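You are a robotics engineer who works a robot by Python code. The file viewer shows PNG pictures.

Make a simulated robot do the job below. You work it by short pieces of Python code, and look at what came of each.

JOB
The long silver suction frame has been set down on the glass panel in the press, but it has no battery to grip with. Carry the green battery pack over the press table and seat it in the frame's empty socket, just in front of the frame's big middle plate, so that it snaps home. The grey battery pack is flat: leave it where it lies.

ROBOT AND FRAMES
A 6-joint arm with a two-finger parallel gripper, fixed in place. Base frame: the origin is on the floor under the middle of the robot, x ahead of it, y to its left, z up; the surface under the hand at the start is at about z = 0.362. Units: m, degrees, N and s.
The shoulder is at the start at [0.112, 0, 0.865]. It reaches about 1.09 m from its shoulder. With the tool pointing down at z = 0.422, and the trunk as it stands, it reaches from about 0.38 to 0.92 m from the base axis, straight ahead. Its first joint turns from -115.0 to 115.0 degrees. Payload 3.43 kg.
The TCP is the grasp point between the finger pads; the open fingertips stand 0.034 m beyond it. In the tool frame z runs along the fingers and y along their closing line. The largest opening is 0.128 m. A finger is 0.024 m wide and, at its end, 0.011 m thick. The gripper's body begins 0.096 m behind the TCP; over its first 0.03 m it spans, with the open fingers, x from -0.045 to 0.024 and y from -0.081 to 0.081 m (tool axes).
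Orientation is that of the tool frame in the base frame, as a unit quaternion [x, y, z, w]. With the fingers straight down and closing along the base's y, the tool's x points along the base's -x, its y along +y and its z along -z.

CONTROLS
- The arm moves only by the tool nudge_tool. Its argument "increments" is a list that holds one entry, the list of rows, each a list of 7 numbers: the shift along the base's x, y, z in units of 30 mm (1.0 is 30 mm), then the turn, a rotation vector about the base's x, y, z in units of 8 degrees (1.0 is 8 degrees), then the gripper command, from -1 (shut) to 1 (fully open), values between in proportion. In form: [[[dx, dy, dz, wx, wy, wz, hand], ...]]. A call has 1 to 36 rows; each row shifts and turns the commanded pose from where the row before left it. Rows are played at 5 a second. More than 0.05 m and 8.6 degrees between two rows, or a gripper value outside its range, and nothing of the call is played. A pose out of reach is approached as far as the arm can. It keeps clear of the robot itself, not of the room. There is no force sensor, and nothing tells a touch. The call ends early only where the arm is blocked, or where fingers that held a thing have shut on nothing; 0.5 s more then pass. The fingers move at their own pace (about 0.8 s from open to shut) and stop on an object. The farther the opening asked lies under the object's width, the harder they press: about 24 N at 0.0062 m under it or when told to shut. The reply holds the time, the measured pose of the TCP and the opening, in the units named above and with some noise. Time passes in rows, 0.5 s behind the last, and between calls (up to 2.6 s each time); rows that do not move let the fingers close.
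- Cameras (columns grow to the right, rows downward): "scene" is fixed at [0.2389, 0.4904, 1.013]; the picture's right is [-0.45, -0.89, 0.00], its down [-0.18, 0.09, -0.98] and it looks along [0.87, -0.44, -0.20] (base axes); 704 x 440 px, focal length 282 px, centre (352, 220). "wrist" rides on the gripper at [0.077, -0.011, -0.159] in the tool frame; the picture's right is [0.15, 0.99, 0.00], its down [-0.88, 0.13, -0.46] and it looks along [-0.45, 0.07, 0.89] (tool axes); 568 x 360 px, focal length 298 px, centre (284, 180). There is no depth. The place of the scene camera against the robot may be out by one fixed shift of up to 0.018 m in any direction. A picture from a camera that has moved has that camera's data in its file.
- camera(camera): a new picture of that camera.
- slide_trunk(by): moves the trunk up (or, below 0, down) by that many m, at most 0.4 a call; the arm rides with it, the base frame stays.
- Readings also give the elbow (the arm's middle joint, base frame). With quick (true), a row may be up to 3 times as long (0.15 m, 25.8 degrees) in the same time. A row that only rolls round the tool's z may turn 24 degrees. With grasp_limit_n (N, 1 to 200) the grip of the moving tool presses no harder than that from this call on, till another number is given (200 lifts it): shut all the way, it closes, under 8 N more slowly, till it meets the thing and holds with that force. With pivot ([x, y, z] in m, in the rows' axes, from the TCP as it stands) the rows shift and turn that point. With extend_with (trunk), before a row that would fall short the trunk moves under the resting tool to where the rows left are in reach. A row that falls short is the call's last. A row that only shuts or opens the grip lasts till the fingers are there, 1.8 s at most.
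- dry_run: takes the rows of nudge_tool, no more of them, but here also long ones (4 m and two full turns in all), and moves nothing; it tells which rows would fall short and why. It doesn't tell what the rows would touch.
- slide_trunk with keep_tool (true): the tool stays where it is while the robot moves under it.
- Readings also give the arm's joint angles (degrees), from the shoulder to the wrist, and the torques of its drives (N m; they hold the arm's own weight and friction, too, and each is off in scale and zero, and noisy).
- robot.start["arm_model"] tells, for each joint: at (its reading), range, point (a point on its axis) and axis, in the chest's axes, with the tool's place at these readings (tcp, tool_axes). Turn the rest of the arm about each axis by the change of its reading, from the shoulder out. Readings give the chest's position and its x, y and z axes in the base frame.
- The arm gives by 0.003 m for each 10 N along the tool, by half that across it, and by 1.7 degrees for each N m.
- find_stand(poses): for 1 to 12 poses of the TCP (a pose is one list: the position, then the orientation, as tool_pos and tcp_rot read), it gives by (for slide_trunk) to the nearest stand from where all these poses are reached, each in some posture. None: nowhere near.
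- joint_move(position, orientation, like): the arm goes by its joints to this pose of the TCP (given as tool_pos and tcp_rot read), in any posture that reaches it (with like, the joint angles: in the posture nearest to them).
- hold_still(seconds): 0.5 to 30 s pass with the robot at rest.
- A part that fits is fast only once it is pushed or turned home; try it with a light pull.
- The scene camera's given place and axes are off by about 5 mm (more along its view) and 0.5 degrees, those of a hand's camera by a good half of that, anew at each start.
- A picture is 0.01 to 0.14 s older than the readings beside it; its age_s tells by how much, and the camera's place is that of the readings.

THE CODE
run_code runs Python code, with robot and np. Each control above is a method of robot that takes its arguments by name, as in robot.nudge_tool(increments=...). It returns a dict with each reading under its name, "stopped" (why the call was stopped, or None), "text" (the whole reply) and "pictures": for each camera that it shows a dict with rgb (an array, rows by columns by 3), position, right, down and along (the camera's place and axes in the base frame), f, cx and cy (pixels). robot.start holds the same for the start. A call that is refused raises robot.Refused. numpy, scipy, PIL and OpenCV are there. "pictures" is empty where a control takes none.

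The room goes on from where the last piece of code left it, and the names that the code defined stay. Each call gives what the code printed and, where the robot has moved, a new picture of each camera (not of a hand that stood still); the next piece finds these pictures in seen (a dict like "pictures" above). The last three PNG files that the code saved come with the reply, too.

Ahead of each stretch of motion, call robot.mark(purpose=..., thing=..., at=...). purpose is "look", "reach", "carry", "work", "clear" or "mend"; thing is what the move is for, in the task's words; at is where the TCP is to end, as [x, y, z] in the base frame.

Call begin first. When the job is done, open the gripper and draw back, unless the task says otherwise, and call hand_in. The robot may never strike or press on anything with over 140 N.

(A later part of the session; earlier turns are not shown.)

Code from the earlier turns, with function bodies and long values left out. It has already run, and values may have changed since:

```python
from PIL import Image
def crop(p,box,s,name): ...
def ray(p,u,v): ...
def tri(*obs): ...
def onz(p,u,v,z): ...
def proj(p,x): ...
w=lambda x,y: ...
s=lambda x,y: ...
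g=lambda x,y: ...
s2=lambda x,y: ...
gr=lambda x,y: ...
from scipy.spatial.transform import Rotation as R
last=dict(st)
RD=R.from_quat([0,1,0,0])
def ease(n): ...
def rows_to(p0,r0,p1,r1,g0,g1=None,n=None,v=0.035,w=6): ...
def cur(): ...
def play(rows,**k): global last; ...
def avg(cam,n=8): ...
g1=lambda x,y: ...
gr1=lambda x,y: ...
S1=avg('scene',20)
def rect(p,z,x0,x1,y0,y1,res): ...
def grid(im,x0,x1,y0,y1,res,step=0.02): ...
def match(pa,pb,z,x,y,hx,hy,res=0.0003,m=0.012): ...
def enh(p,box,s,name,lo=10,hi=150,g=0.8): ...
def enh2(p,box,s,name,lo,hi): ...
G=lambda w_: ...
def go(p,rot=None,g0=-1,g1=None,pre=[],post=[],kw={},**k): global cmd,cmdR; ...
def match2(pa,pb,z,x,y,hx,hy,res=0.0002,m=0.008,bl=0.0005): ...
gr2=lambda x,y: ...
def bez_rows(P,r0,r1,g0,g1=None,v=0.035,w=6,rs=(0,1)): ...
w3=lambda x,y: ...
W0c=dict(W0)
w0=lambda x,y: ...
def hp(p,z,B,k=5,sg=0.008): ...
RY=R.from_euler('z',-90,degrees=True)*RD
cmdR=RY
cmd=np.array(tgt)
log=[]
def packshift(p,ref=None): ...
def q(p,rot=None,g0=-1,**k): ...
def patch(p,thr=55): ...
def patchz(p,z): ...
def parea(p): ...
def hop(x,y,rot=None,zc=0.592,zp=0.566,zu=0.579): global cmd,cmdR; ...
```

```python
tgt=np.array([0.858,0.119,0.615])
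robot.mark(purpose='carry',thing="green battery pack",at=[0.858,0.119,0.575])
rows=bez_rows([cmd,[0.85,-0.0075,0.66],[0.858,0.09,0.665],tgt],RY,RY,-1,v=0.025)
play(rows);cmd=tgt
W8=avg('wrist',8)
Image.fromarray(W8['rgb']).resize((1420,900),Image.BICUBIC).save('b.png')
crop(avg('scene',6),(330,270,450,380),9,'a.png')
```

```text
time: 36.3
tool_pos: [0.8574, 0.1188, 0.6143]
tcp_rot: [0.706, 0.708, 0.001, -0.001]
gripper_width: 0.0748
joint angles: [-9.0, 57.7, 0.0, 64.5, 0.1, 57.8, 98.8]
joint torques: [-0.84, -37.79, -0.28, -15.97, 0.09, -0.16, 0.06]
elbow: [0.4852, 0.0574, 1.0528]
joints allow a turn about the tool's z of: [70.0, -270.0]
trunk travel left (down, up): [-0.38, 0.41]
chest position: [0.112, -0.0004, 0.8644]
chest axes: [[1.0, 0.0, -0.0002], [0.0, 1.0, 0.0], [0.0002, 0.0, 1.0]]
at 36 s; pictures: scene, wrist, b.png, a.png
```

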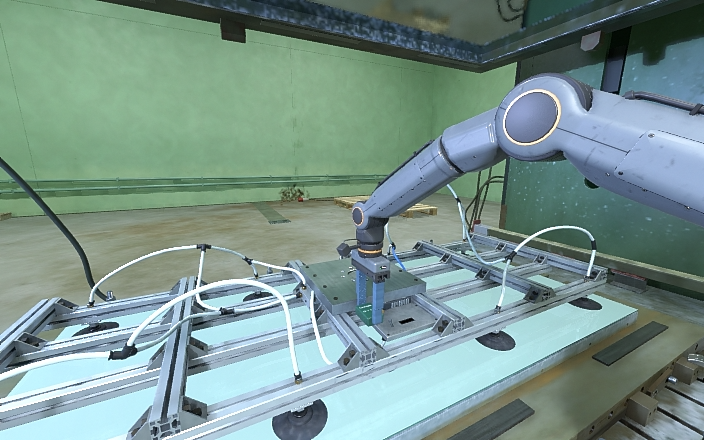

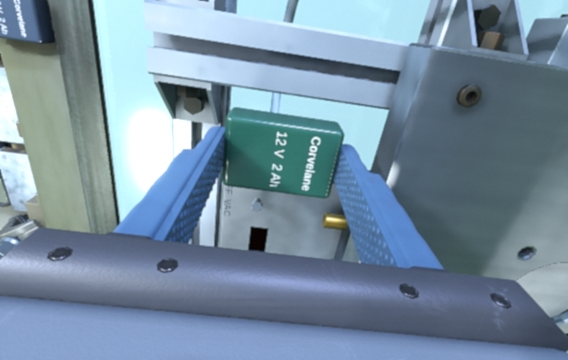

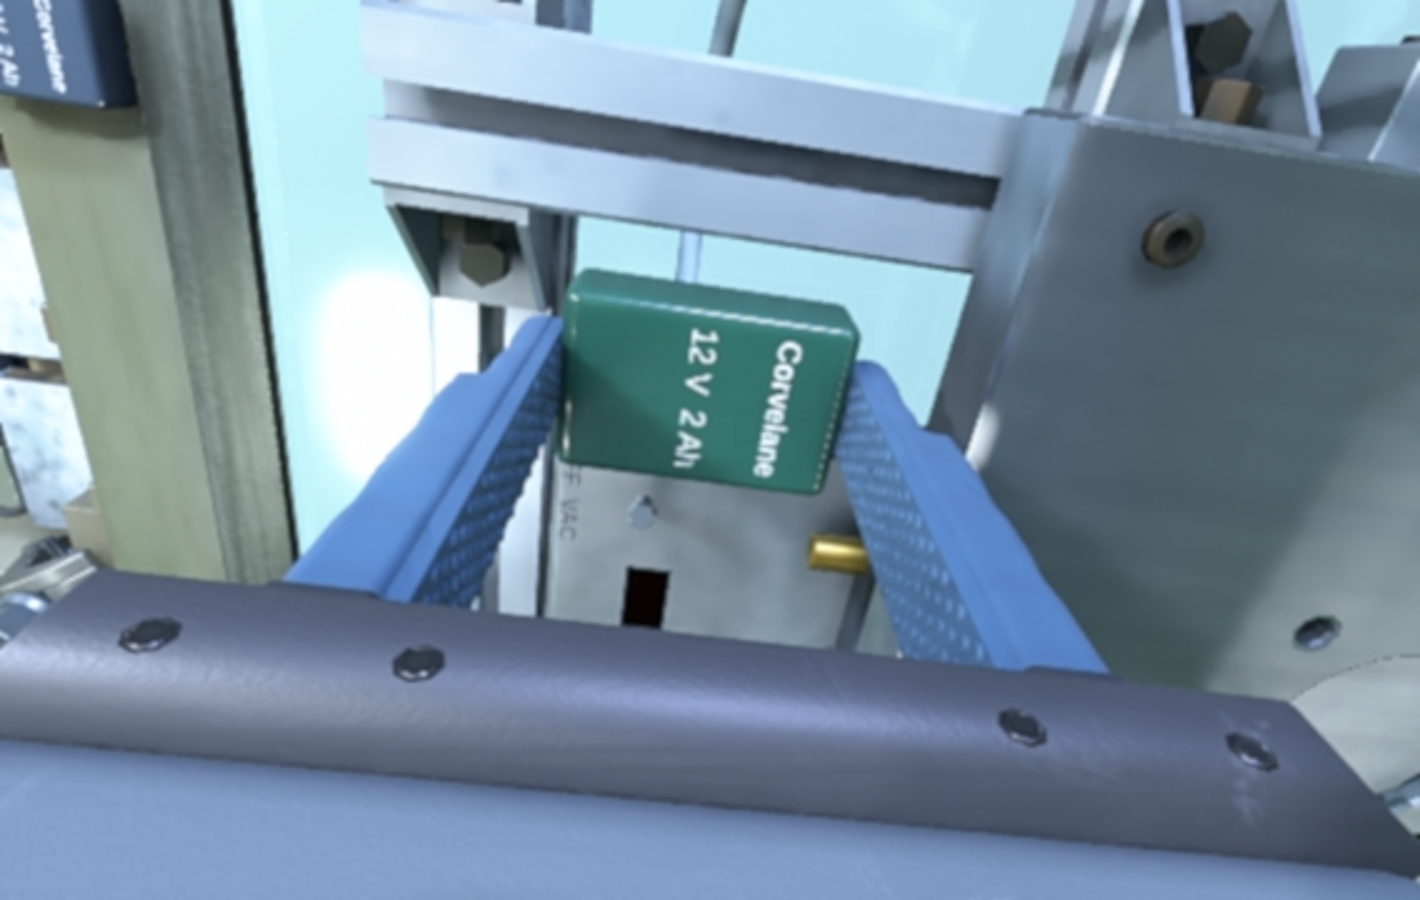

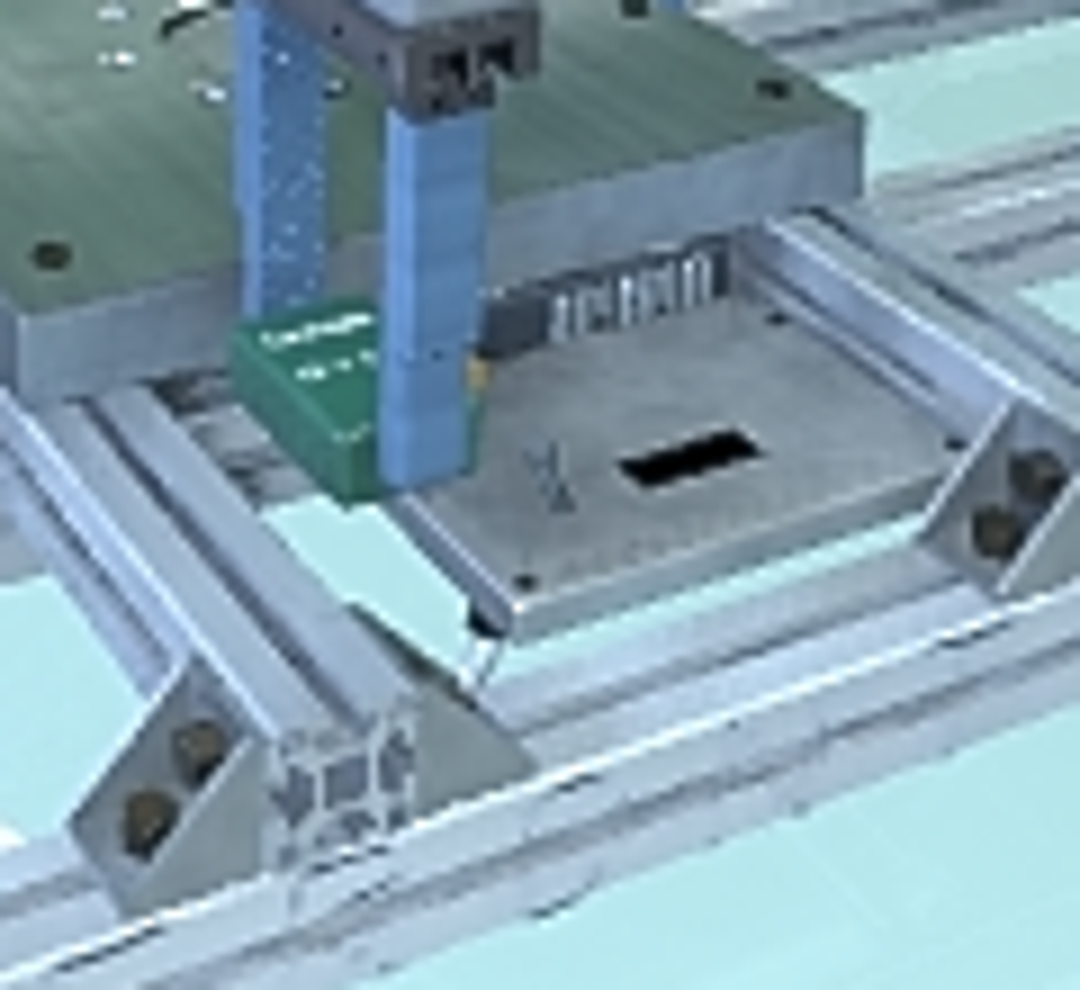

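```python
w8=lambda x,y:(W8,x/2.5,y/2.5)
print([onz(*w8(*c),0.556) for c in [(580,215),(970,270),(530,208)]],onz(*w8(548,310),0.512))
print('hose',tri(w8(690,255),w3(1170,385)))
t0=-37.8
for z in np.arange(0.605,0.555,-0.008):
    r=q([0.858,0.119,z],n=2);tq=r['joint torques']
    if tq[1]-t0>2.5 or abs(tq[4])>0.35 or abs(tq[5])>0.45 or r['stopped']:break
```

```text
[array([0.8141, 0.1542, 0.556 ]), array([0.9277, 0.1556, 0.556 ]), array([0.8001, 0.154 , 0.556 ])] [0.7988 0.111  0.512 ]
hose (array([0.839 , 0.1384, 0.5008]), [0.0082, 0.0082])
[0.858 0.119 0.605] dev [-0.6 -0.3 -0.9] rot [0.2 0.  0.2] tq [-0.67, -37.52, -0.16, -16.92, -0.05, 0.01, 0.09] 0.0748 [0.005, 0.102, 1.0, 1.001, 0.001] None
[0.858 0.119 0.597] dev [-1.3 -0.2  1. ] rot [0.2 0.  0.2] tq [-0.3, -37.01, -0.11, -16.22, 0.04, -0.16, 0.05] 0.0748 [0.007, 0.091, 1.0, 1.0, 0.001] None
[0.858 0.119 0.589] dev [-1.1  0.3 -0.9] rot [0.2 0.  0.2] tq [-0.62, -38.52, -0.15, -16.12, -0.07, -0.13, 0.08] 0.0748 [0.002, 0.093, 1.0, 1.0, 0.001] None
[0.858 0.119 0.581] dev [-1.8  1.1 -0.3] rot [0.2 0.  0.2] tq [-0.12, -38.4, -0.33, -15.94, 0.05, -0.16, 0.0] 0.0748 [0.001, 0.093, 1.0, 1.0, 0.001] None
[0.858 0.119 0.573] dev [-2.5  0.5 -2.1] rot [0.2 0.  0.2] tq [-0.4, -38.36, -0.14, -15.9, 0.01, -0.18, 0.05] 0.0748 [0.002, 0.096, 1.0, 1.0, 0.001] None
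[0.858 0.119 0.565] dev [-0.8  0.8 -0.2] rot [0.2 0.  0.2] tq [-0.66, -38.46, -0.21, -15.95, -0.09, -0.16, 0.09] 0.0748 [0.001, 0.108, 1.0, 1.002, 0.002] None
[0.858 0.119 0.557] dev [-0.1  0.3  0. ] rot [0.2 0.  0.2] tq [-0.24, -38.86, -0.11, -15.87, 0.08, -0.19, 0.01] 0.0748 [0.021, -0.055, 1.0, 0.991, 0.003] None
at 42 s; pictures: scene, wrist
```

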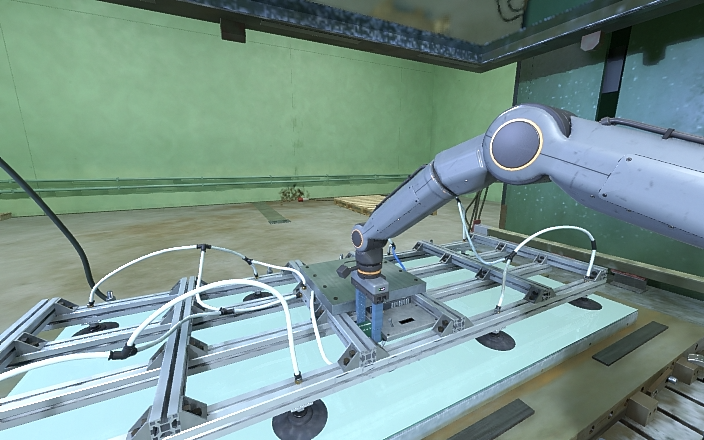

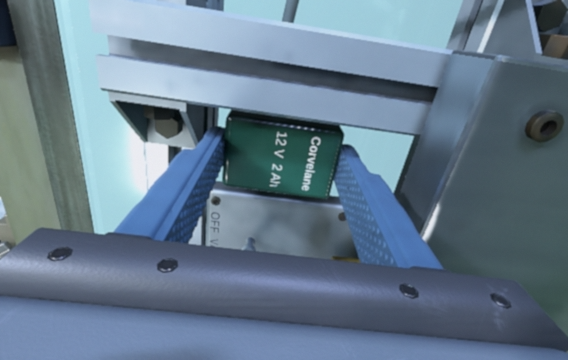

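```python
tgt=np.array([0.8625,-0.066,0.592])
robot.mark(purpose='carry',thing="green battery pack",at=[0.8625,-0.066,0.575])
pre=bez_rows([cmd,[0.858,0.119,0.70],[0.858,0.10,0.66],[0.8625,-0.066,0.68],tgt],RY,RY,-1,v=0.028)
print((cmd+np.cumsum(np.array(pre)[:,:3],0)*0.03).round(3))
cmd=tgt
r=q([0.8625,-0.066,0.560],pre=pre,v=0.01)
print(parea(log[-1][2]),patchz(log[-1][2],0.531))
```

```text
[[ 0.858  0.119  0.561]
 [ 0.858  0.119  0.571]
 [ 0.858  0.118  0.589]
 [ 0.858  0.116  0.614]
 [ 0.858  0.109  0.64 ]
 [ 0.859  0.09   0.658]
 [ 0.859  0.064  0.664]
 [ 0.86   0.037  0.663]
 [ 0.86   0.011  0.659]
 [ 0.861 -0.015  0.651]
 [ 0.862 -0.039  0.639]
 [ 0.862 -0.057  0.622]
 [ 0.862 -0.064  0.606]
 [ 0.862 -0.066  0.596]
 [ 0.862 -0.066  0.592]]
[ 0.8625 -0.066   0.56  ] dev [-0.4  0.  14.2] rot [ 0.2  0.1 -0. ] tq [0.46, -15.26, -0.11, -4.27, -0.49, -2.32, 0.02] 0.0748 [0.057, 0.49, 1.005, 1.002, 0.005] None
[ 275.29   56.48 2226.36] [848.45  -7.33  17.2   49.65]
at 46 s; pictures: scene, wrist
```

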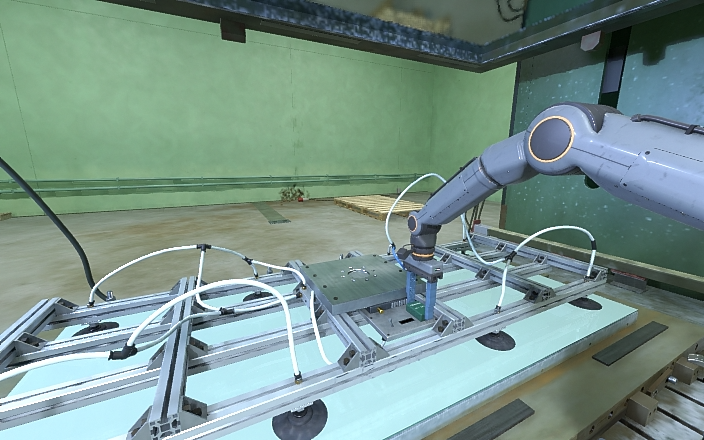

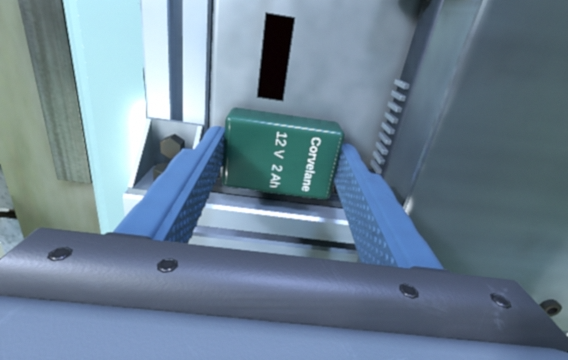

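```python
robot.mark(purpose='work',thing="green battery pack",at=[0.8625,-0.066,0.579])
r=q([0.8625,-0.066,0.579],n=3);print(parea(log[-1][2]))
```

```text
[ 0.8625 -0.066   0.579 ] dev [-0.9 -0.7 -0.6] rot [0.2 0.  0.2] tq [-0.4, -37.59, -0.24, -16.25, -0.01, -0.01, 0.03] 0.0748 [0.134, 0.538, 1.005, 1.002, 0.005] None
[ 276.64   53.55 2168.08]
at 47 s; pictures: scene, wrist
```

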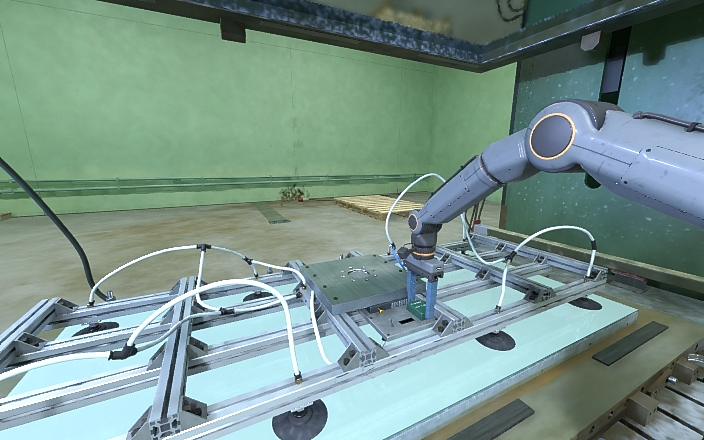

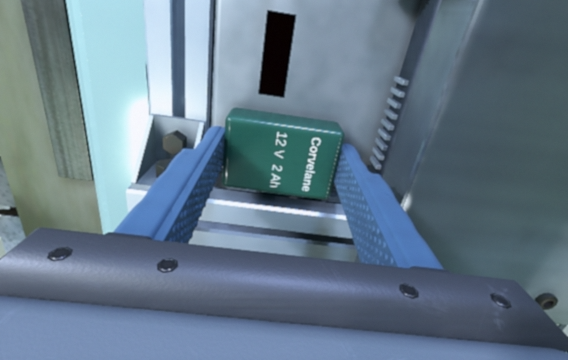

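```python
tgt=np.array([0.887,-0.008,0.592])
robot.mark(purpose='carry',thing="green battery pack",at=[0.887,-0.008,0.575])
pre=bez_rows([cmd,[0.858,-0.06,0.62],[0.855,-0.03,0.63],[0.86,-0.015,0.625],tgt],RY,RD,-1,v=0.02,w=8,rs=(0.1,0.9))
P=cmd+np.cumsum(np.array(pre)[:,:3],0)*0.03;A=np.cumsum(np.array(pre)[:,5])*8
for p,a in zip(P,A):
    Rz=R.from_euler('z',a,degrees=True)
    f=Rz.apply([[sx*0.0545,sy*0.012,0] for sx in(-1,1) for sy in(-1,1)]+[[sx*0.0375,sy*0.025,0] for sx in(-1,1) for sy in(-1,1)])+p
    print(p.round(3),round(a),f[:,0].max().round(3),f[:,1].min().round(3),np.linalg.norm(f[:,:2]-[0.848,0.045],axis=1).min().round(3))
```

```text
[ 0.862 -0.066  0.58 ] 0 0.917 -0.091 0.089
[ 0.862 -0.065  0.582] 0 0.917 -0.09 0.089
[ 0.862 -0.065  0.586] 0 0.916 -0.09 0.088
[ 0.861 -0.063  0.591] 2 0.916 -0.089 0.088
[ 0.86  -0.06   0.598] 10 0.916 -0.091 0.087
[ 0.86  -0.057  0.605] 17 0.915 -0.092 0.078
[ 0.859 -0.052  0.61 ] 25 0.913 -0.091 0.068
[ 0.859 -0.047  0.615] 33 0.911 -0.088 0.058
[ 0.859 -0.04   0.619] 41 0.908 -0.085 0.047
[ 0.86  -0.033  0.621] 49 0.905 -0.082 0.037
[ 0.862 -0.026  0.62 ] 57 0.904 -0.078 0.029
[ 0.866 -0.02   0.617] 65 0.905 -0.074 0.023
[ 0.87  -0.016  0.612] 73 0.905 -0.071 0.02
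[ 0.875 -0.013  0.607] 80 0.906 -0.068 0.019
[ 0.879 -0.011  0.602] 88 0.905 -0.065 0.019
[ 0.883 -0.009  0.597] 90 0.908 -0.064 0.019
[ 0.885 -0.009  0.594] 90 0.91 -0.063 0.02
[ 0.887 -0.008  0.593] 90 0.912 -0.063 0.021
[ 0.887 -0.008  0.592] 90 0.912 -0.062 0.021
at 47 s; pictures: none, as the robot has not moved
```

```python
play(pre);cmd=tgt;cmdR=RD
W9=avg('wrist',6)
B=(0.79,0.96,-0.11,0.09,0.0002)
Image.fromarray(grid(rect(W9,0.548,*B),*B)).save('a.png')
```

```text
time: 51.2
tool_pos: [0.8858, -0.0065, 0.5899]
tcp_rot: [0.0, 1.0, -0.001, -0.002]
gripper_width: 0.0748
joint angles: [0.5, 62.7, 0.0, 58.1, -0.2, 59.4, -0.4]
joint torques: [-0.37, -38.58, -0.16, -17.26, -0.02, 0.01, 0.08]
elbow: [0.5063, -0.0023, 1.0224]
joints allow a turn about the tool's z of: [170.0, -170.0]
trunk travel left (down, up): [-0.38, 0.41]
chest position: [0.1128, -0.0003, 0.8635]
chest axes: [[1.0, 0.0, -0.0002], [0.0, 1.0, 0.0], [0.0002, 0.0, 1.0]]
at 51 s; pictures: scene, wrist, a.png
```

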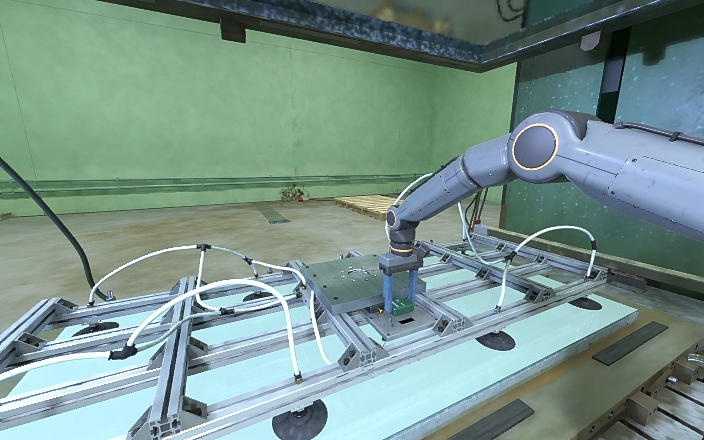

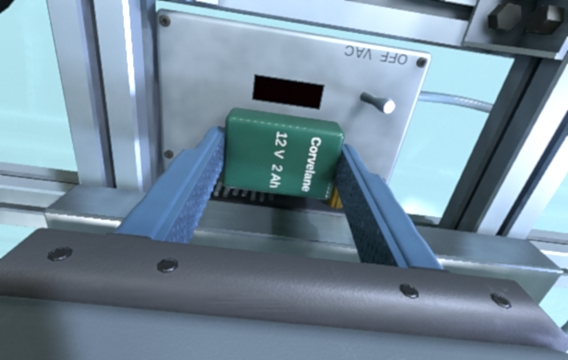

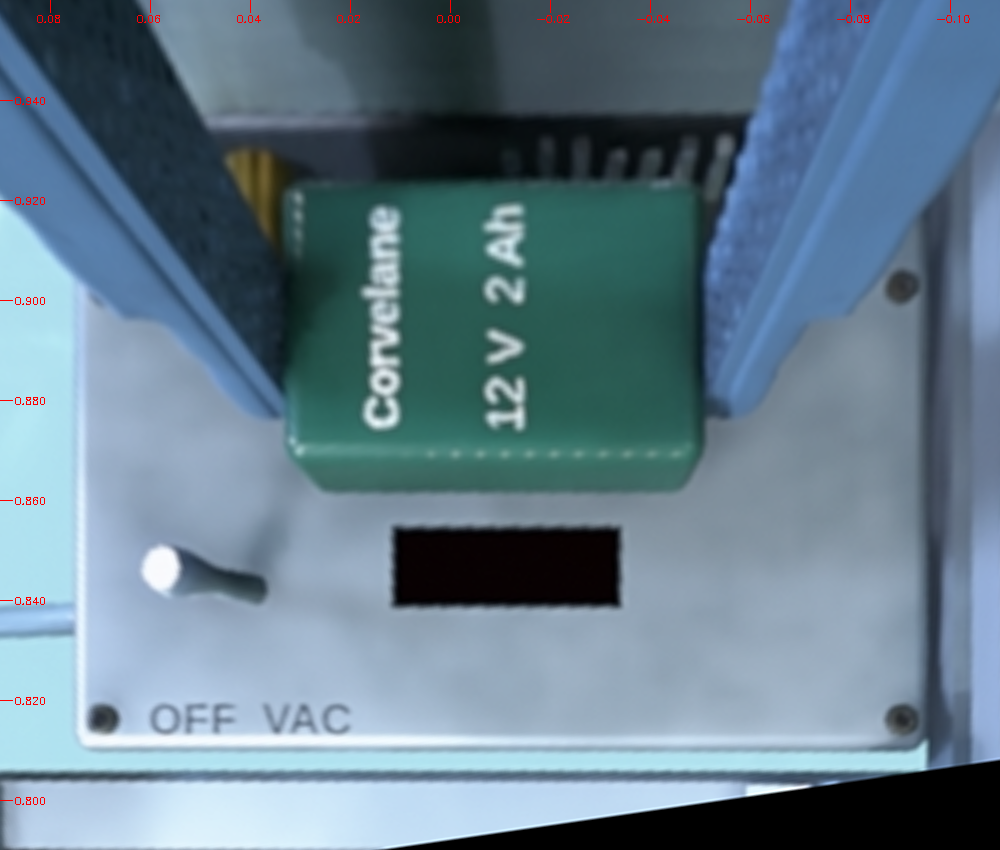

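```python
robot.mark(purpose='work',thing="green battery pack",at=[0.888,-0.009,0.565])
r=q([0.888,-0.009,0.565],v=0.009)
if abs(r['tool_pos'][2]-0.5745)<0.0025 and not r['stopped']:
    r=q([0.888,-0.009,0.579],n=3)
```

```text
[ 0.888 -0.009  0.565] dev [-0.4  0.9  9.9] rot [-0.1  0.2  0. ] tq [-0.35, -23.7, -0.04, -9.45, 0.01, -1.79, 0.02] 0.0748 [0.123, 0.546, 1.005, 0.998, 0.004] None
[ 0.888 -0.009  0.579] dev [-0.4  0.6 -0.8] rot [-0.1  0.1  0. ] tq [-0.15, -38.3, -0.25, -16.73, -0.02, 0.0, 0.02] 0.0748 [0.124, 0.541, 1.005, 0.998, 0.004] None
at 54 s; pictures: scene, wrist
```

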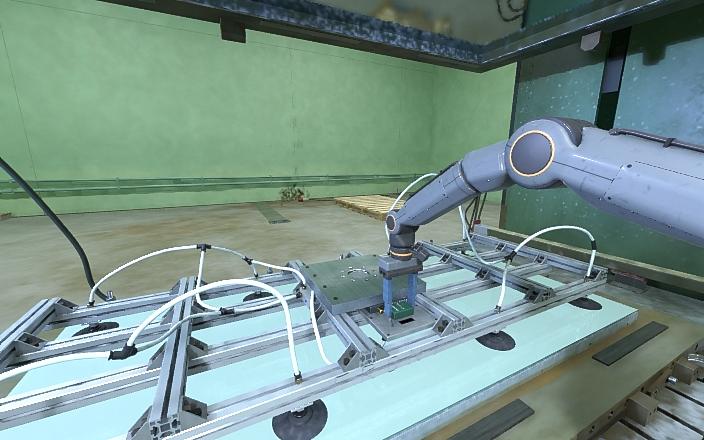

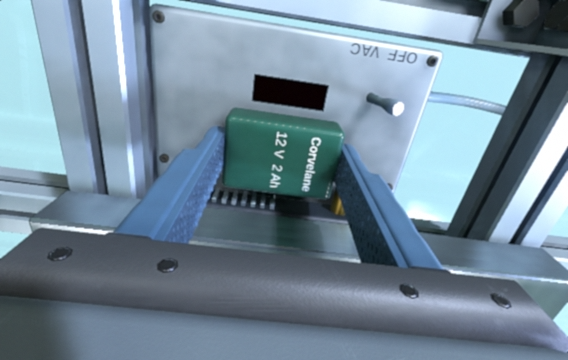

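```python
def relpos(p):
    # place of the hand against the display, from the picture alone
    pp=dict(p);pts=patch(p,70)
    pp['position']=np.array([0,0,0.203])
    P=np.array([ (lambda o,d:o+d*(-o[2]/d[2]))(*ray(pp,u,v))[:2] for u,v in pts[::2]])*1000
    return None
def qq(p,n=1):
    global cmd
    p=np.array(p,float);d=(p-cmd)/n/0.03
    global last
    last=r=robot.nudge_tool(increments=[[[*map(float,d),0,0,0,-1]]*n]);cmd=p
    W=avg('wrist',2);log.append((p,r,W))
    try: pa=parea(W)
    except Exception: pa=np.zeros(3)
    tq=r['joint torques']
    print(p.round(4),'dev',((np.array(r['tool_pos'])-p)*1000).round(1),'tq',[tq[i] for i in (0,1,3,4,5,6)],pa,(packshift(W) or [0,0])[:2],r['stopped'] or '')
    return r,pa
def slide(pts,step=0.004,z=0.568):
    r,pa=qq([cmd[0],cmd[1],z],2) if abs(cmd[2]-z)>1e-5 else (last,parea(log[-1][2]))
    a0=r['tool_pos'][2]
    for x,y in pts:
        p0=cmd.copy();p1=np.array([x,y,z]);n=max(1,int(round(np.linalg.norm(p1-p0)/step)));slow=0
        for i in range(n):
            r,pb=qq(p0+(p1-p0)*(i+1)/n)
            mv=np.linalg.norm(pb[:2]-pa[:2])/1.55e3;pa=pb
            lag=np.linalg.norm(np.array(r['tool_pos'][:2])-cmd[:2])
            slow=slow+1 if mv<0.4*np.linalg.norm(p1-p0)/n else 0
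            if r['stopped'] or lag>0.0065 or (slow>=1 and i>=2) or slow>=2 or r['joint torques'][1]<-35:
                print('HALT');return True
    return False
robot.mark(purpose='work',thing="green battery pack",at=[0.888,-0.051,0.574])
slide([(0.888,-0.051)])
```

```text
[ 0.888 -0.009  0.568] dev [ 0.3 -0.6  5.2] tq [0.49, -27.62, -10.33, -0.36, -0.88, 0.05] [ 289.69   94.25 1916.66] [0.129, 0.543] 
[ 0.888  -0.0132  0.568 ] dev [0.8 2.1 5.6] tq [1.22, -28.55, -9.59, -0.93, -0.75, 0.01] [ 294.41   93.38 1913.47] [0.148, 0.551] 
[ 0.888  -0.0174  0.568 ] dev [0.5 1.7 5.5] tq [2.0, -26.42, -8.67, -1.1, -0.4, -0.05] [ 299.49   93.85 1904.56] [0.154, 0.552] 
[ 0.888  -0.0216  0.568 ] dev [0.5 1.2 6.2] tq [1.28, -28.38, -10.37, -0.23, -0.05, -0.26] [ 306.89   94.4  1898.48] [0.162, 0.546] 
[ 0.888  -0.0258  0.568 ] dev [0.4 1.3 6.1] tq [1.46, -28.2, -7.7, -0.67, 0.56, 0.15] [ 312.39   95.67 1889.27] [0.159, 0.551] 
[ 0.888 -0.03   0.568] dev [0.1 2.1 5.9] tq [1.7, -29.6, -10.69, -0.46, 0.09, -0.14] [ 319.27   97.78 1875.  ] [0.16, 0.544] 
[ 0.888  -0.0342  0.568 ] dev [0.4 1.4 7.3] tq [1.06, -29.43, -10.32, -0.52, 0.0, 0.09] [ 325.13   98.86 1853.66] [0.153, 0.549] 
[ 0.888  -0.0384  0.568 ] dev [-0.1  2.6  5.1] tq [1.61, -28.83, -9.48, -0.4, -0.25, -0.12] [ 330.7    99.57 1840.45] [0.162, 0.547] 
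[ 0.888  -0.0426  0.568 ] dev [1.  3.5 5.7] tq [1.72, -28.99, -9.42, -1.03, -0.24, -0.01] [ 336.28  100.16 1826.85] [0.162, 0.566] 
[ 0.888  -0.0468  0.568 ] dev [-0.6  1.4  6.2] tq [1.02, -30.25, -10.01, -0.75, -0.75, 0.13] [ 344.31  101.02 1834.69] [0.15, 0.56] 
[ 0.888 -0.051  0.568] dev [0.  0.6 5.3] tq [1.61, -30.01, -10.57, -0.57, -0.12, -0.24] [ 350.46  102.6  1821.48] [0.159, 0.547]
at 59 s; pictures: scene, wrist
```

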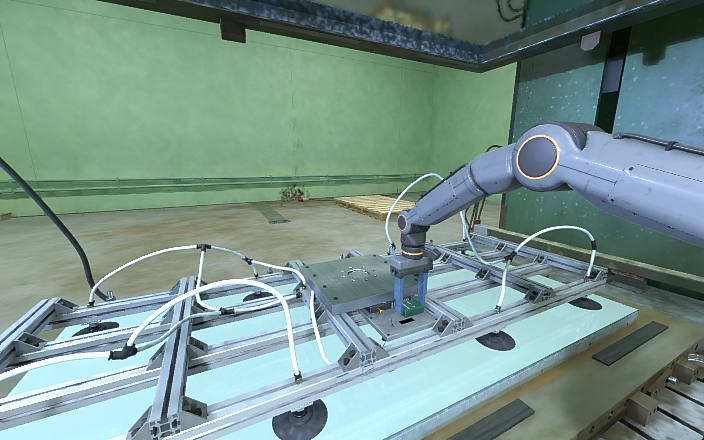

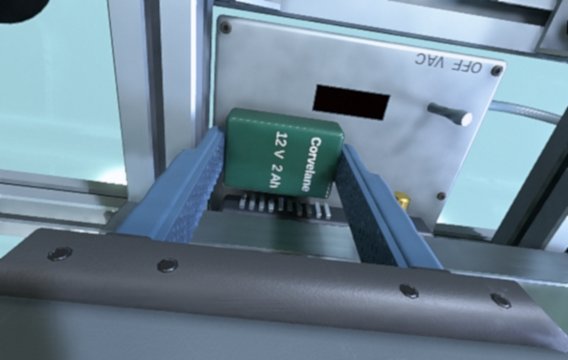

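```python
def chk(pre,a0):
    P=cmd+np.cumsum(np.array(pre)[:,:3],0)*0.03;A=a0+np.cumsum(np.array(pre)[:,5])*8;ok=True
    for p,a in zip(P,A):
        f=R.from_euler('z',a,degrees=True).apply([[sx*0.0545,sy*0.012,0] for sx in(-1,1) for sy in(-1,1)]+[[sx*0.0375,sy*0.025,0] for sx in(-1,1) for sy in(-1,1)])+p
        if f[:,0].max()>0.926: ok=False;print('x',p,a,f[:,0].max())
        if p[2]<0.603 and f[:,1].min()<-0.1056: ok=False;print('y',p,a)
    return ok
r,_=qq([0.888,-0.051,0.579],2)
if r['joint torques'][1]>-41:
    tgt=np.array([0.868,-0.058,0.58])
    robot.mark(purpose='carry',thing="green battery pack",at=[0.868,-0.058,0.574])
    pre=bez_rows([cmd,[0.88,-0.045,0.62],[0.85,-0.04,0.625],[0.86,-0.055,0.625],tgt],RD,RY,-1,v=0.02,w=8,rs=(0.15,0.85))
    assert chk(pre,90)
    play(pre);cmd=tgt;cmdR=RY
    robot.mark(purpose='work',thing="green battery pack",at=[0.846,-0.058,0.574])
    h=slide([(0.845,-0.058)],z=0.564,step=0.0045)
```

```text
[ 0.888 -0.051  0.579] dev [-2.4 -0.3 -1.6] tq [-0.38, -37.83, -16.9, -0.09, 0.01, 0.0] [ 350.83  103.91 1720.59] [0.132, 0.553] 
time: 64.8
tool_pos: [0.8662, -0.0575, 0.5795]
tcp_rot: [0.704, 0.71, 0.0, 0.001]
gripper_width: 0.0748
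joint angles: [4.3, 60.8, 0.0, 63.5, 0.0, 55.5, 85.3]
joint torques: [-0.35, -37.25, -0.24, -16.59, -0.02, -0.04, 0.01]
elbow: [0.4972, -0.027, 1.0344]
joints allow a turn about the tool's z of: [80.0, -250.0]
trunk travel left (down, up): [-0.38, 0.41]
chest position: [0.1126, 0.0011, 0.8635]
chest axes: [[1.0, 0.0, -0.0001], [0.0, 1.0, 0.0], [0.0001, 0.0, 1.0]]
[ 0.868 -0.058  0.564] dev [-0.6 -0.2  9.9] tq [-0.69, -22.95, -8.53, -0.09, -1.94, 0.11] [ 265.37   66.44 2148.09] [0.11, 0.621] 
[ 0.8634 -0.058   0.564 ] dev [ 3.7 -0.2  9.8] tq [-0.13, -21.58, -0.75, -0.1, 1.42, 0.03] [ 265.58   66.53 2149.28] [0.276, 0.715] 
[ 0.8588 -0.058   0.564 ] dev [ 3.5 -1.4  9.6] tq [0.6, -21.98, -1.74, -0.21, -0.1, -0.12] [ 273.35   67.44 2149.89] [0.323, 0.809] 
[ 0.8542 -0.058   0.564 ] dev [ 3.1 -1.  10. ] tq [-0.47, -22.56, -3.2, 0.12, 0.14, -0.01] [ 281.85   68.65 2145.81] [0.3, 0.838] 
[ 0.8496 -0.058   0.564 ] dev [ 3.  -0.8  7.7] tq [0.28, -21.77, -5.35, -0.17, 1.47, 0.06] [ 289.26   69.3  2144.76] [0.306, 0.918] 
[ 0.845 -0.058  0.564] dev [ 2.9 -1.2  8.9] tq [-0.35, -22.22, -4.43, -0.02, 0.3, 0.05] [ 295.9    70.88 2147.58] [0.287, 1.002]
at 69 s; pictures: scene, wrist
```

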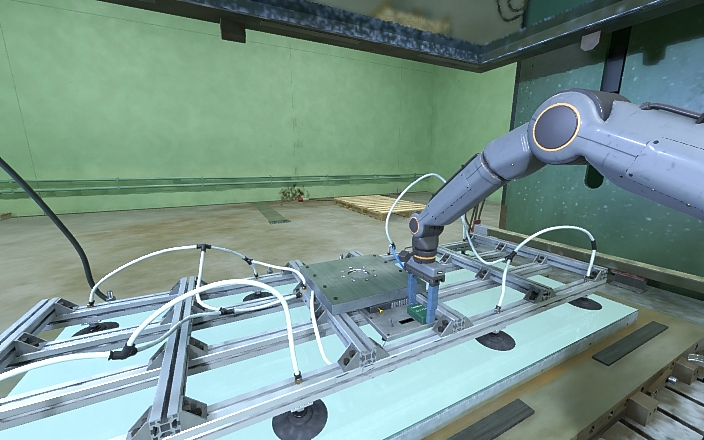

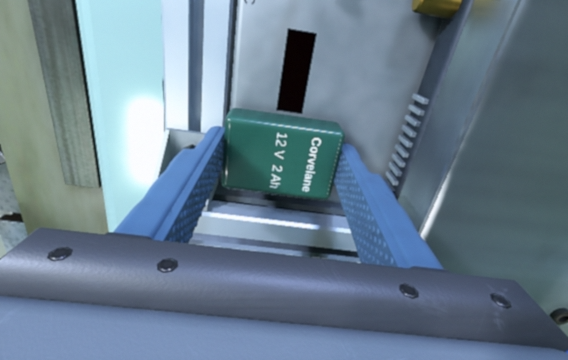

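```python
robot.mark(purpose='work',thing="green battery pack",at=[0.872,-0.058,0.574])
h=slide([(0.848,-0.071),(0.873,-0.070),(0.872,-0.056)],z=0.566,step=0.0045)
```

```text
[ 0.845 -0.058  0.566] dev [1.6 0.  7.9] tq [-0.57, -25.16, -6.61, 0.05, 0.37, -0.04] [ 298.54   71.96 2112.01] [0.285, 1.024] 
[ 0.846  -0.0623  0.566 ] dev [0.9 2.3 7.4] tq [1.54, -25.72, -9.31, -0.89, -0.17, -0.01] [ 298.49   68.74 2146.33] [0.279, 0.954] 
[ 0.847  -0.0667  0.566 ] dev [1.2 1.3 6.9] tq [1.9, -25.78, -7.62, -0.6, -0.34, -0.02] [ 298.45   59.66 2251.08] [0.279, 0.998] 
[ 0.848 -0.071  0.566] dev [0.6 0.8 6.8] tq [2.21, -24.58, -8.74, -1.09, -0.63, 0.12] [ 298.8    52.92 2283.16] [0.273, 0.999] 
[ 0.8522 -0.0708  0.566 ] dev [-2.1 -0.7  7.6] tq [0.81, -26.48, -11.51, -0.21, -1.8, 0.03] [ 296.28   50.48 2331.99] [0.217, 1.045] 
[ 0.8563 -0.0707  0.566 ] dev [-1.6 -0.4  7.4] tq [0.17, -27.02, -11.95, -0.26, -1.45, 0.11] [ 288.62   48.06 2348.23] [0.188, 1.086] 
[ 0.8605 -0.0705  0.566 ] dev [-1.1 -0.2  6.3] tq [-1.24, -27.21, -10.82, 0.17, -2.15, 0.12] [ 282.22   46.74 2356.92] [0.178, 1.162] 
[ 0.8647 -0.0703  0.566 ] dev [-2.2 -0.9  6.9] tq [-1.39, -26.81, -10.05, 0.13, -1.8, 0.11] [ 276.8    45.92 2373.47] [0.174, 1.205] 
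[ 0.8688 -0.0702  0.566 ] dev [-1.  -0.3  7.2] tq [-0.83, -27.73, -10.72, 0.18, -2.1, 0.07] [ 268.57   45.33 2362.2 ] [0.177, 1.214] 
[ 0.873 -0.07   0.566] dev [-1.2 -0.7  7.2] tq [-0.79, -28.05, -11.98, 0.16, -0.52, 0.06] [ 261.76   45.53 2359.68] [0.184, 1.219] 
[ 0.8727 -0.0653  0.566 ] dev [-0.9 -2.6  7.4] tq [-2.35, -27.25, -9.84, 0.88, -0.41, 0.13] [ 260.19   49.61 2323.63] [0.199, 1.193] 
[ 0.8723 -0.0607  0.566 ] dev [ 1.  -2.2  7. ] tq [-2.55, -27.05, -8.93, 0.79, -0.02, 0.04] [ 258.43   58.64 2246.17] [0.21, 1.203] 
[ 0.872 -0.056  0.566] dev [ 0.7 -1.9  6.4] tq [-2.45, -27.3, -9.01, 0.9, -0.15, 0.07] [ 257.56   66.71 2164.02] [0.204, 1.246]
at 76 s; pictures: scene, wrist
```

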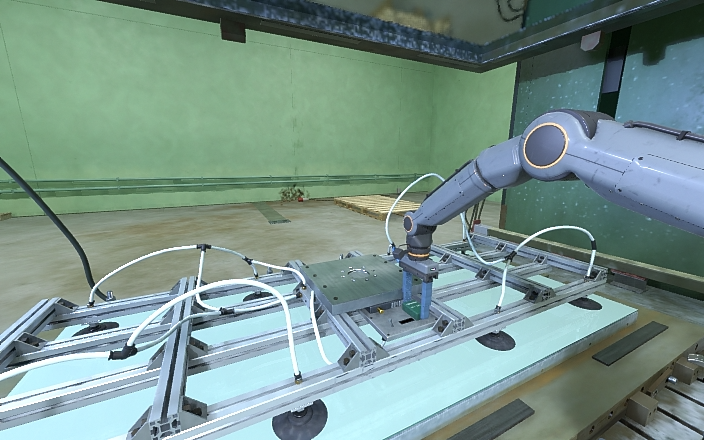

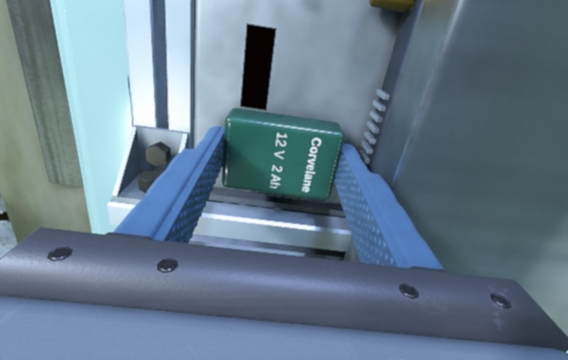

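```python
ww=lambda x,y:(W0c,x/2.5,y/2.5)
print('cups',[onz(*ww(*c),0.415) for c in [(467,310),(1024,390)]])
print('crossbars',[onz(*ww(*c),0.556) for c in [(190,340),(622,420),(897,460),(1250,520)]])
Sc=dict(S1)
from scipy.optimize import least_squares
obs=[((0.8475,-0.0085,0.531),(290+700/6,230+546/6)),((0.8165,0.0775,0.531),(290+590/6,230+628/6)),((0.8165,-0.094,0.531),(290+877/6,230+536/6)),((0.910,0.0775,0.531),(290+487/6,230+526/6)),((0.910,-0.094,0.531),(290+758/6,230+452/6)),((0.572,-0.075,0.386),(500.3,430.3)),((0.6215,-0.218,0.368),(519,398.75))]
def mk(x):
    p=dict(S1);p['position']=S1['position']+x[:3];Rr=R.from_rotvec(x[3:])
    for k in('right','down','along'):p[k]=Rr.apply(S1[k])
    return p
sol=least_squares(lambda x:np.concatenate([(proj(mk(x),a)-b)/0.3 for a,b in obs]+[x[:3]/0.012,x[3:]/0.009]),np.zeros(6));Sc=mk(sol.x);print(sol.x.round(4),sol.fun.round(1))
print('ends',[onz(Sc,u/2,v/2,0.556) for u,v in [(1205,538),(950,470),(105,600),(378,555),(330,838),(1090,578),(848,482),(590,523),(710,505),(735,703),(918,642)]])
print('plate',[onz(Sc,290+u/6,230+v/6,0.595) for u,v in [(255,453),(816,316),(75,215),(500,142),(412,262)]])
B=(0.80,1.0,-0.12,0.17,0.0003)
ims=[grid(rect(p,0.5305,*B),*B) for p in (log[14][2],W9)]
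Image.fromarray(np.vstack(ims)).save('a.png')
i=[k for k,l in enumerate(log) if abs(l[0][1]+0.051)<1e-4][0]
enh(log[i][2],(200,150,460,260),5,'b.png',0,200,0.7)
```

```text
cups [array([ 0.7728, -0.3253,  0.415 ]), array([0.7747, 0.3429, 0.415 ])]
crossbars [array([ 0.7949, -0.5527,  0.556 ]), array([ 0.819 , -0.1267,  0.556 ]), array([0.8229, 0.1653, 0.556 ]), array([0.8387, 0.5692, 0.556 ])]
[ 0.0015 -0.018  -0.0185  0.0015  0.0068  0.0134] [ 0.5  0.5 -0.4 -0.7  0.5  0.1 -0.3  0.4 -0.1  0.1  0.8  0.  -1.1 -0.3  0.1 -1.5 -1.5  0.2  0.8  1.5]
ends [array([ 0.7747, -0.9581,  0.556 ]), array([ 1.4023, -0.9369,  0.556 ]), array([1.4158, 0.9677, 0.556 ]), array([1.4292, 0.5855, 0.556 ]), array([0.7502, 0.5825, 0.556 ]), array([ 0.7668, -0.5445,  0.556 ]), array([ 1.434 , -0.5681,  0.556 ]), array([1.425 , 0.1724, 0.556 ]), array([ 1.4212, -0.1261,  0.556 ]), array([0.7506, 0.1797, 0.556 ]), array([ 0.7509, -0.1147,  0.556 ])]
plate [array([0.921 , 0.1981, 0.595 ]), array([ 0.9252, -0.1432,  0.595 ]), array([1.259 , 0.1856, 0.595 ]), array([ 1.2662, -0.1385,  0.595 ]), array([1.0934, 0.0247, 0.595 ])]
at 76 s; pictures: a.png, b.png
```

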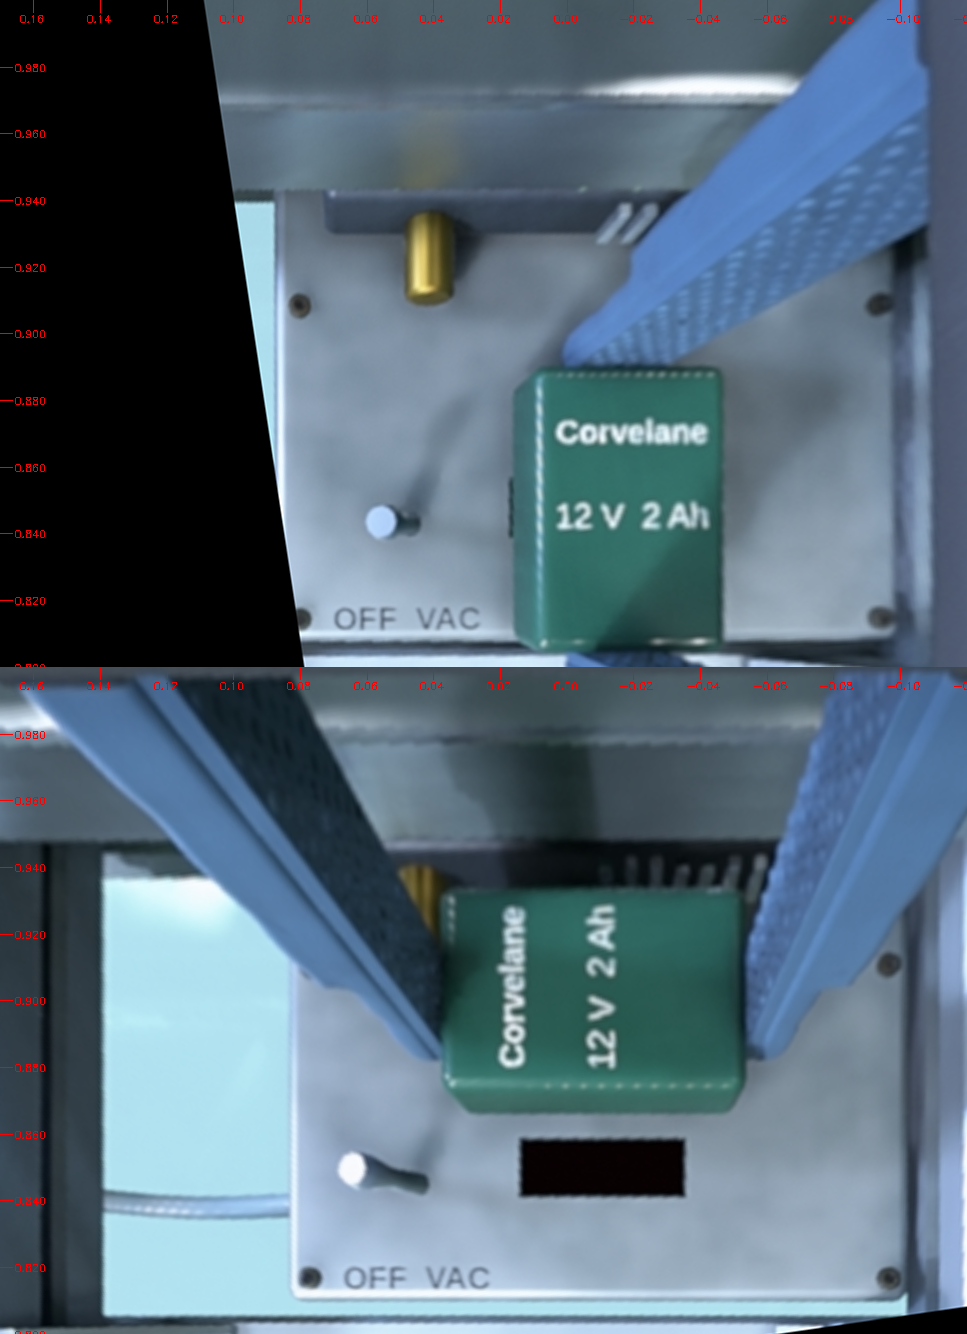

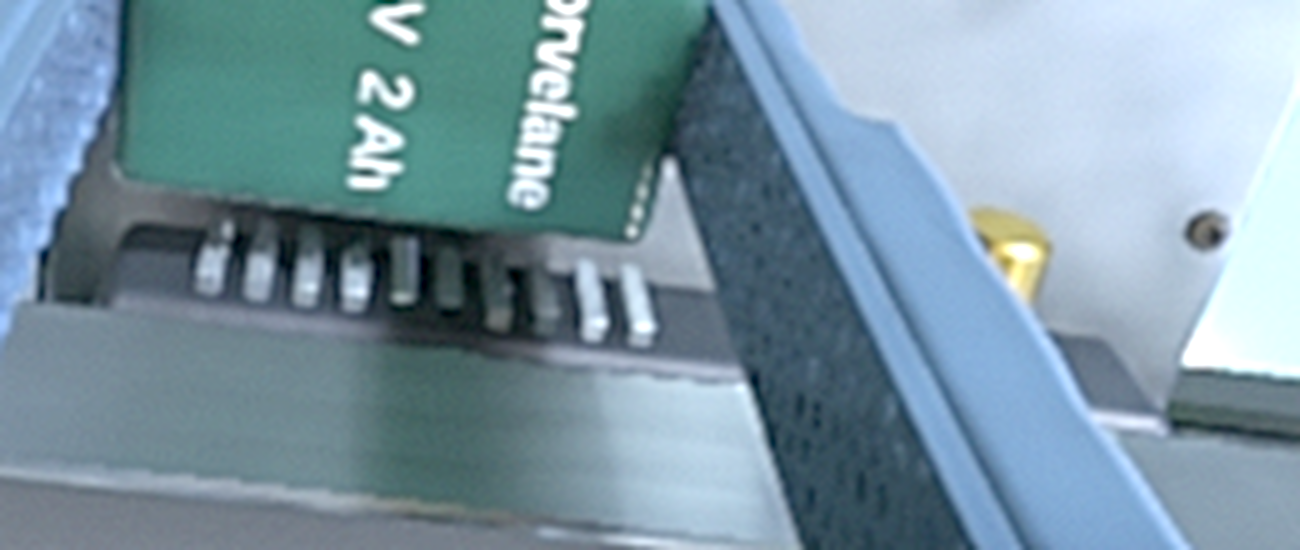

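```python
def hop2(x,y,zc=0.612,zp=0.561,zu=0.579,zcon=0.573):
    global cmd
    tgt=np.array([x,y,zp]);top=np.array([x,y,zc])
    robot.mark(purpose='work',thing="green battery pack",at=[x,y,zcon])
    pre=rows_to(cmd,cmdR,top,cmdR,-1,v=0.016);cmd=top
    r=q(tgt,pre=pre,v=0.011)
    if r['stopped'] or abs(r['tool_pos'][2]-zcon)>0.003 or r['joint torques'][1]<-27 or abs(r['joint torques'][4])>1.3:print('ODD');return True
    r=q([x,y,zu],n=3)
    return bool(r['stopped']) or r['joint torques'][1]<-40.5
r=q([0.872,-0.056,0.579],n=2)
if r['joint torques'][1]>-40.5: print(hop2(0.871,-0.066))
```

```text
[ 0.872 -0.056  0.579] dev [-2.4  0.8 -1.1] rot [-0.1 -0.1 -0. ] tq [-0.5, -37.71, -0.2, -16.71, 0.0, -0.01, 0.09] 0.0748 [0.21, 1.223, 1.01, 1.007, 0.003] None
[ 0.871 -0.066  0.561] dev [-0.2  0.8 11.5] rot [-0.1 -0.1 -0. ] tq [0.7, -18.38, -0.2, -6.91, -0.32, -2.63, 0.06] 0.0748 [0.168, 1.243, 1.01, 1.006, 0.004] None
[ 0.871 -0.066  0.579] dev [-0.1  0.  -2.4] rot [-0.1 -0.1 -0. ] tq [-0.4, -37.43, -0.13, -16.4, 0.06, -0.03, 0.02] 0.0748 [0.215, 1.249, 1.01, 1.006, 0.004] None
False
at 80 s; pictures: scene, wrist
```

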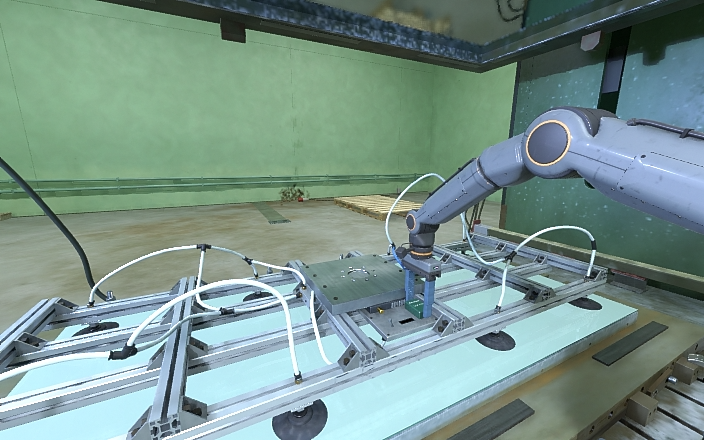

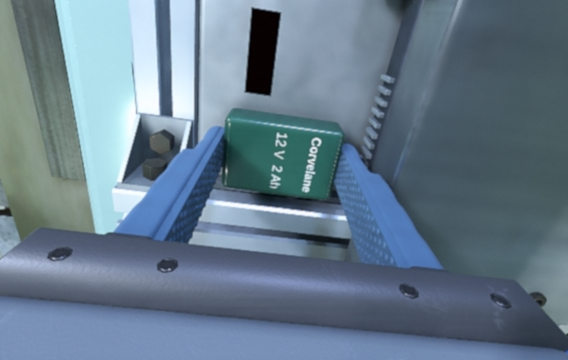

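```python
robot.mark(purpose='carry',thing="green battery pack",at=[0.83,-0.065,0.574])
r,_=qq([0.844,-0.065,0.5755],3)
for x in np.arange(0.841,0.828,-0.003):
    r,_=qq([x,-0.065,0.5755]);tq=r['joint torques']
    if abs(tq[5])>0.5 or abs(tq[4])>0.4 or r['stopped']:print('touch');break
crop(log[-1][2],(130,60,400,240),4,'a.png')
crop(avg('scene',6),(385,285,465,350),12,'b.png')
```

```text
[ 0.844  -0.065   0.5755] dev [-1.1  0.7 -1.2] tq [-0.63, -37.16, -15.98, -0.01, -0.15, 0.1] [ 304.05   62.4  2181.23] [0.212, 1.241] 
[ 0.841  -0.065   0.5755] dev [-0.1  0.1 -0.1] tq [-0.58, -36.67, -16.15, -0.07, 0.0, 0.1] [ 308.38   62.59 2181.95] [0.211, 1.248] 
[ 0.838  -0.065   0.5755] dev [ 2.2  0.4 -0.7] tq [-0.4, -34.71, -11.13, -0.06, 1.55, 0.16] [ 310.25   62.58 2160.05] [0.235, 1.247] 
touch
at 83 s; pictures: scene, wrist, a.png, b.png
```

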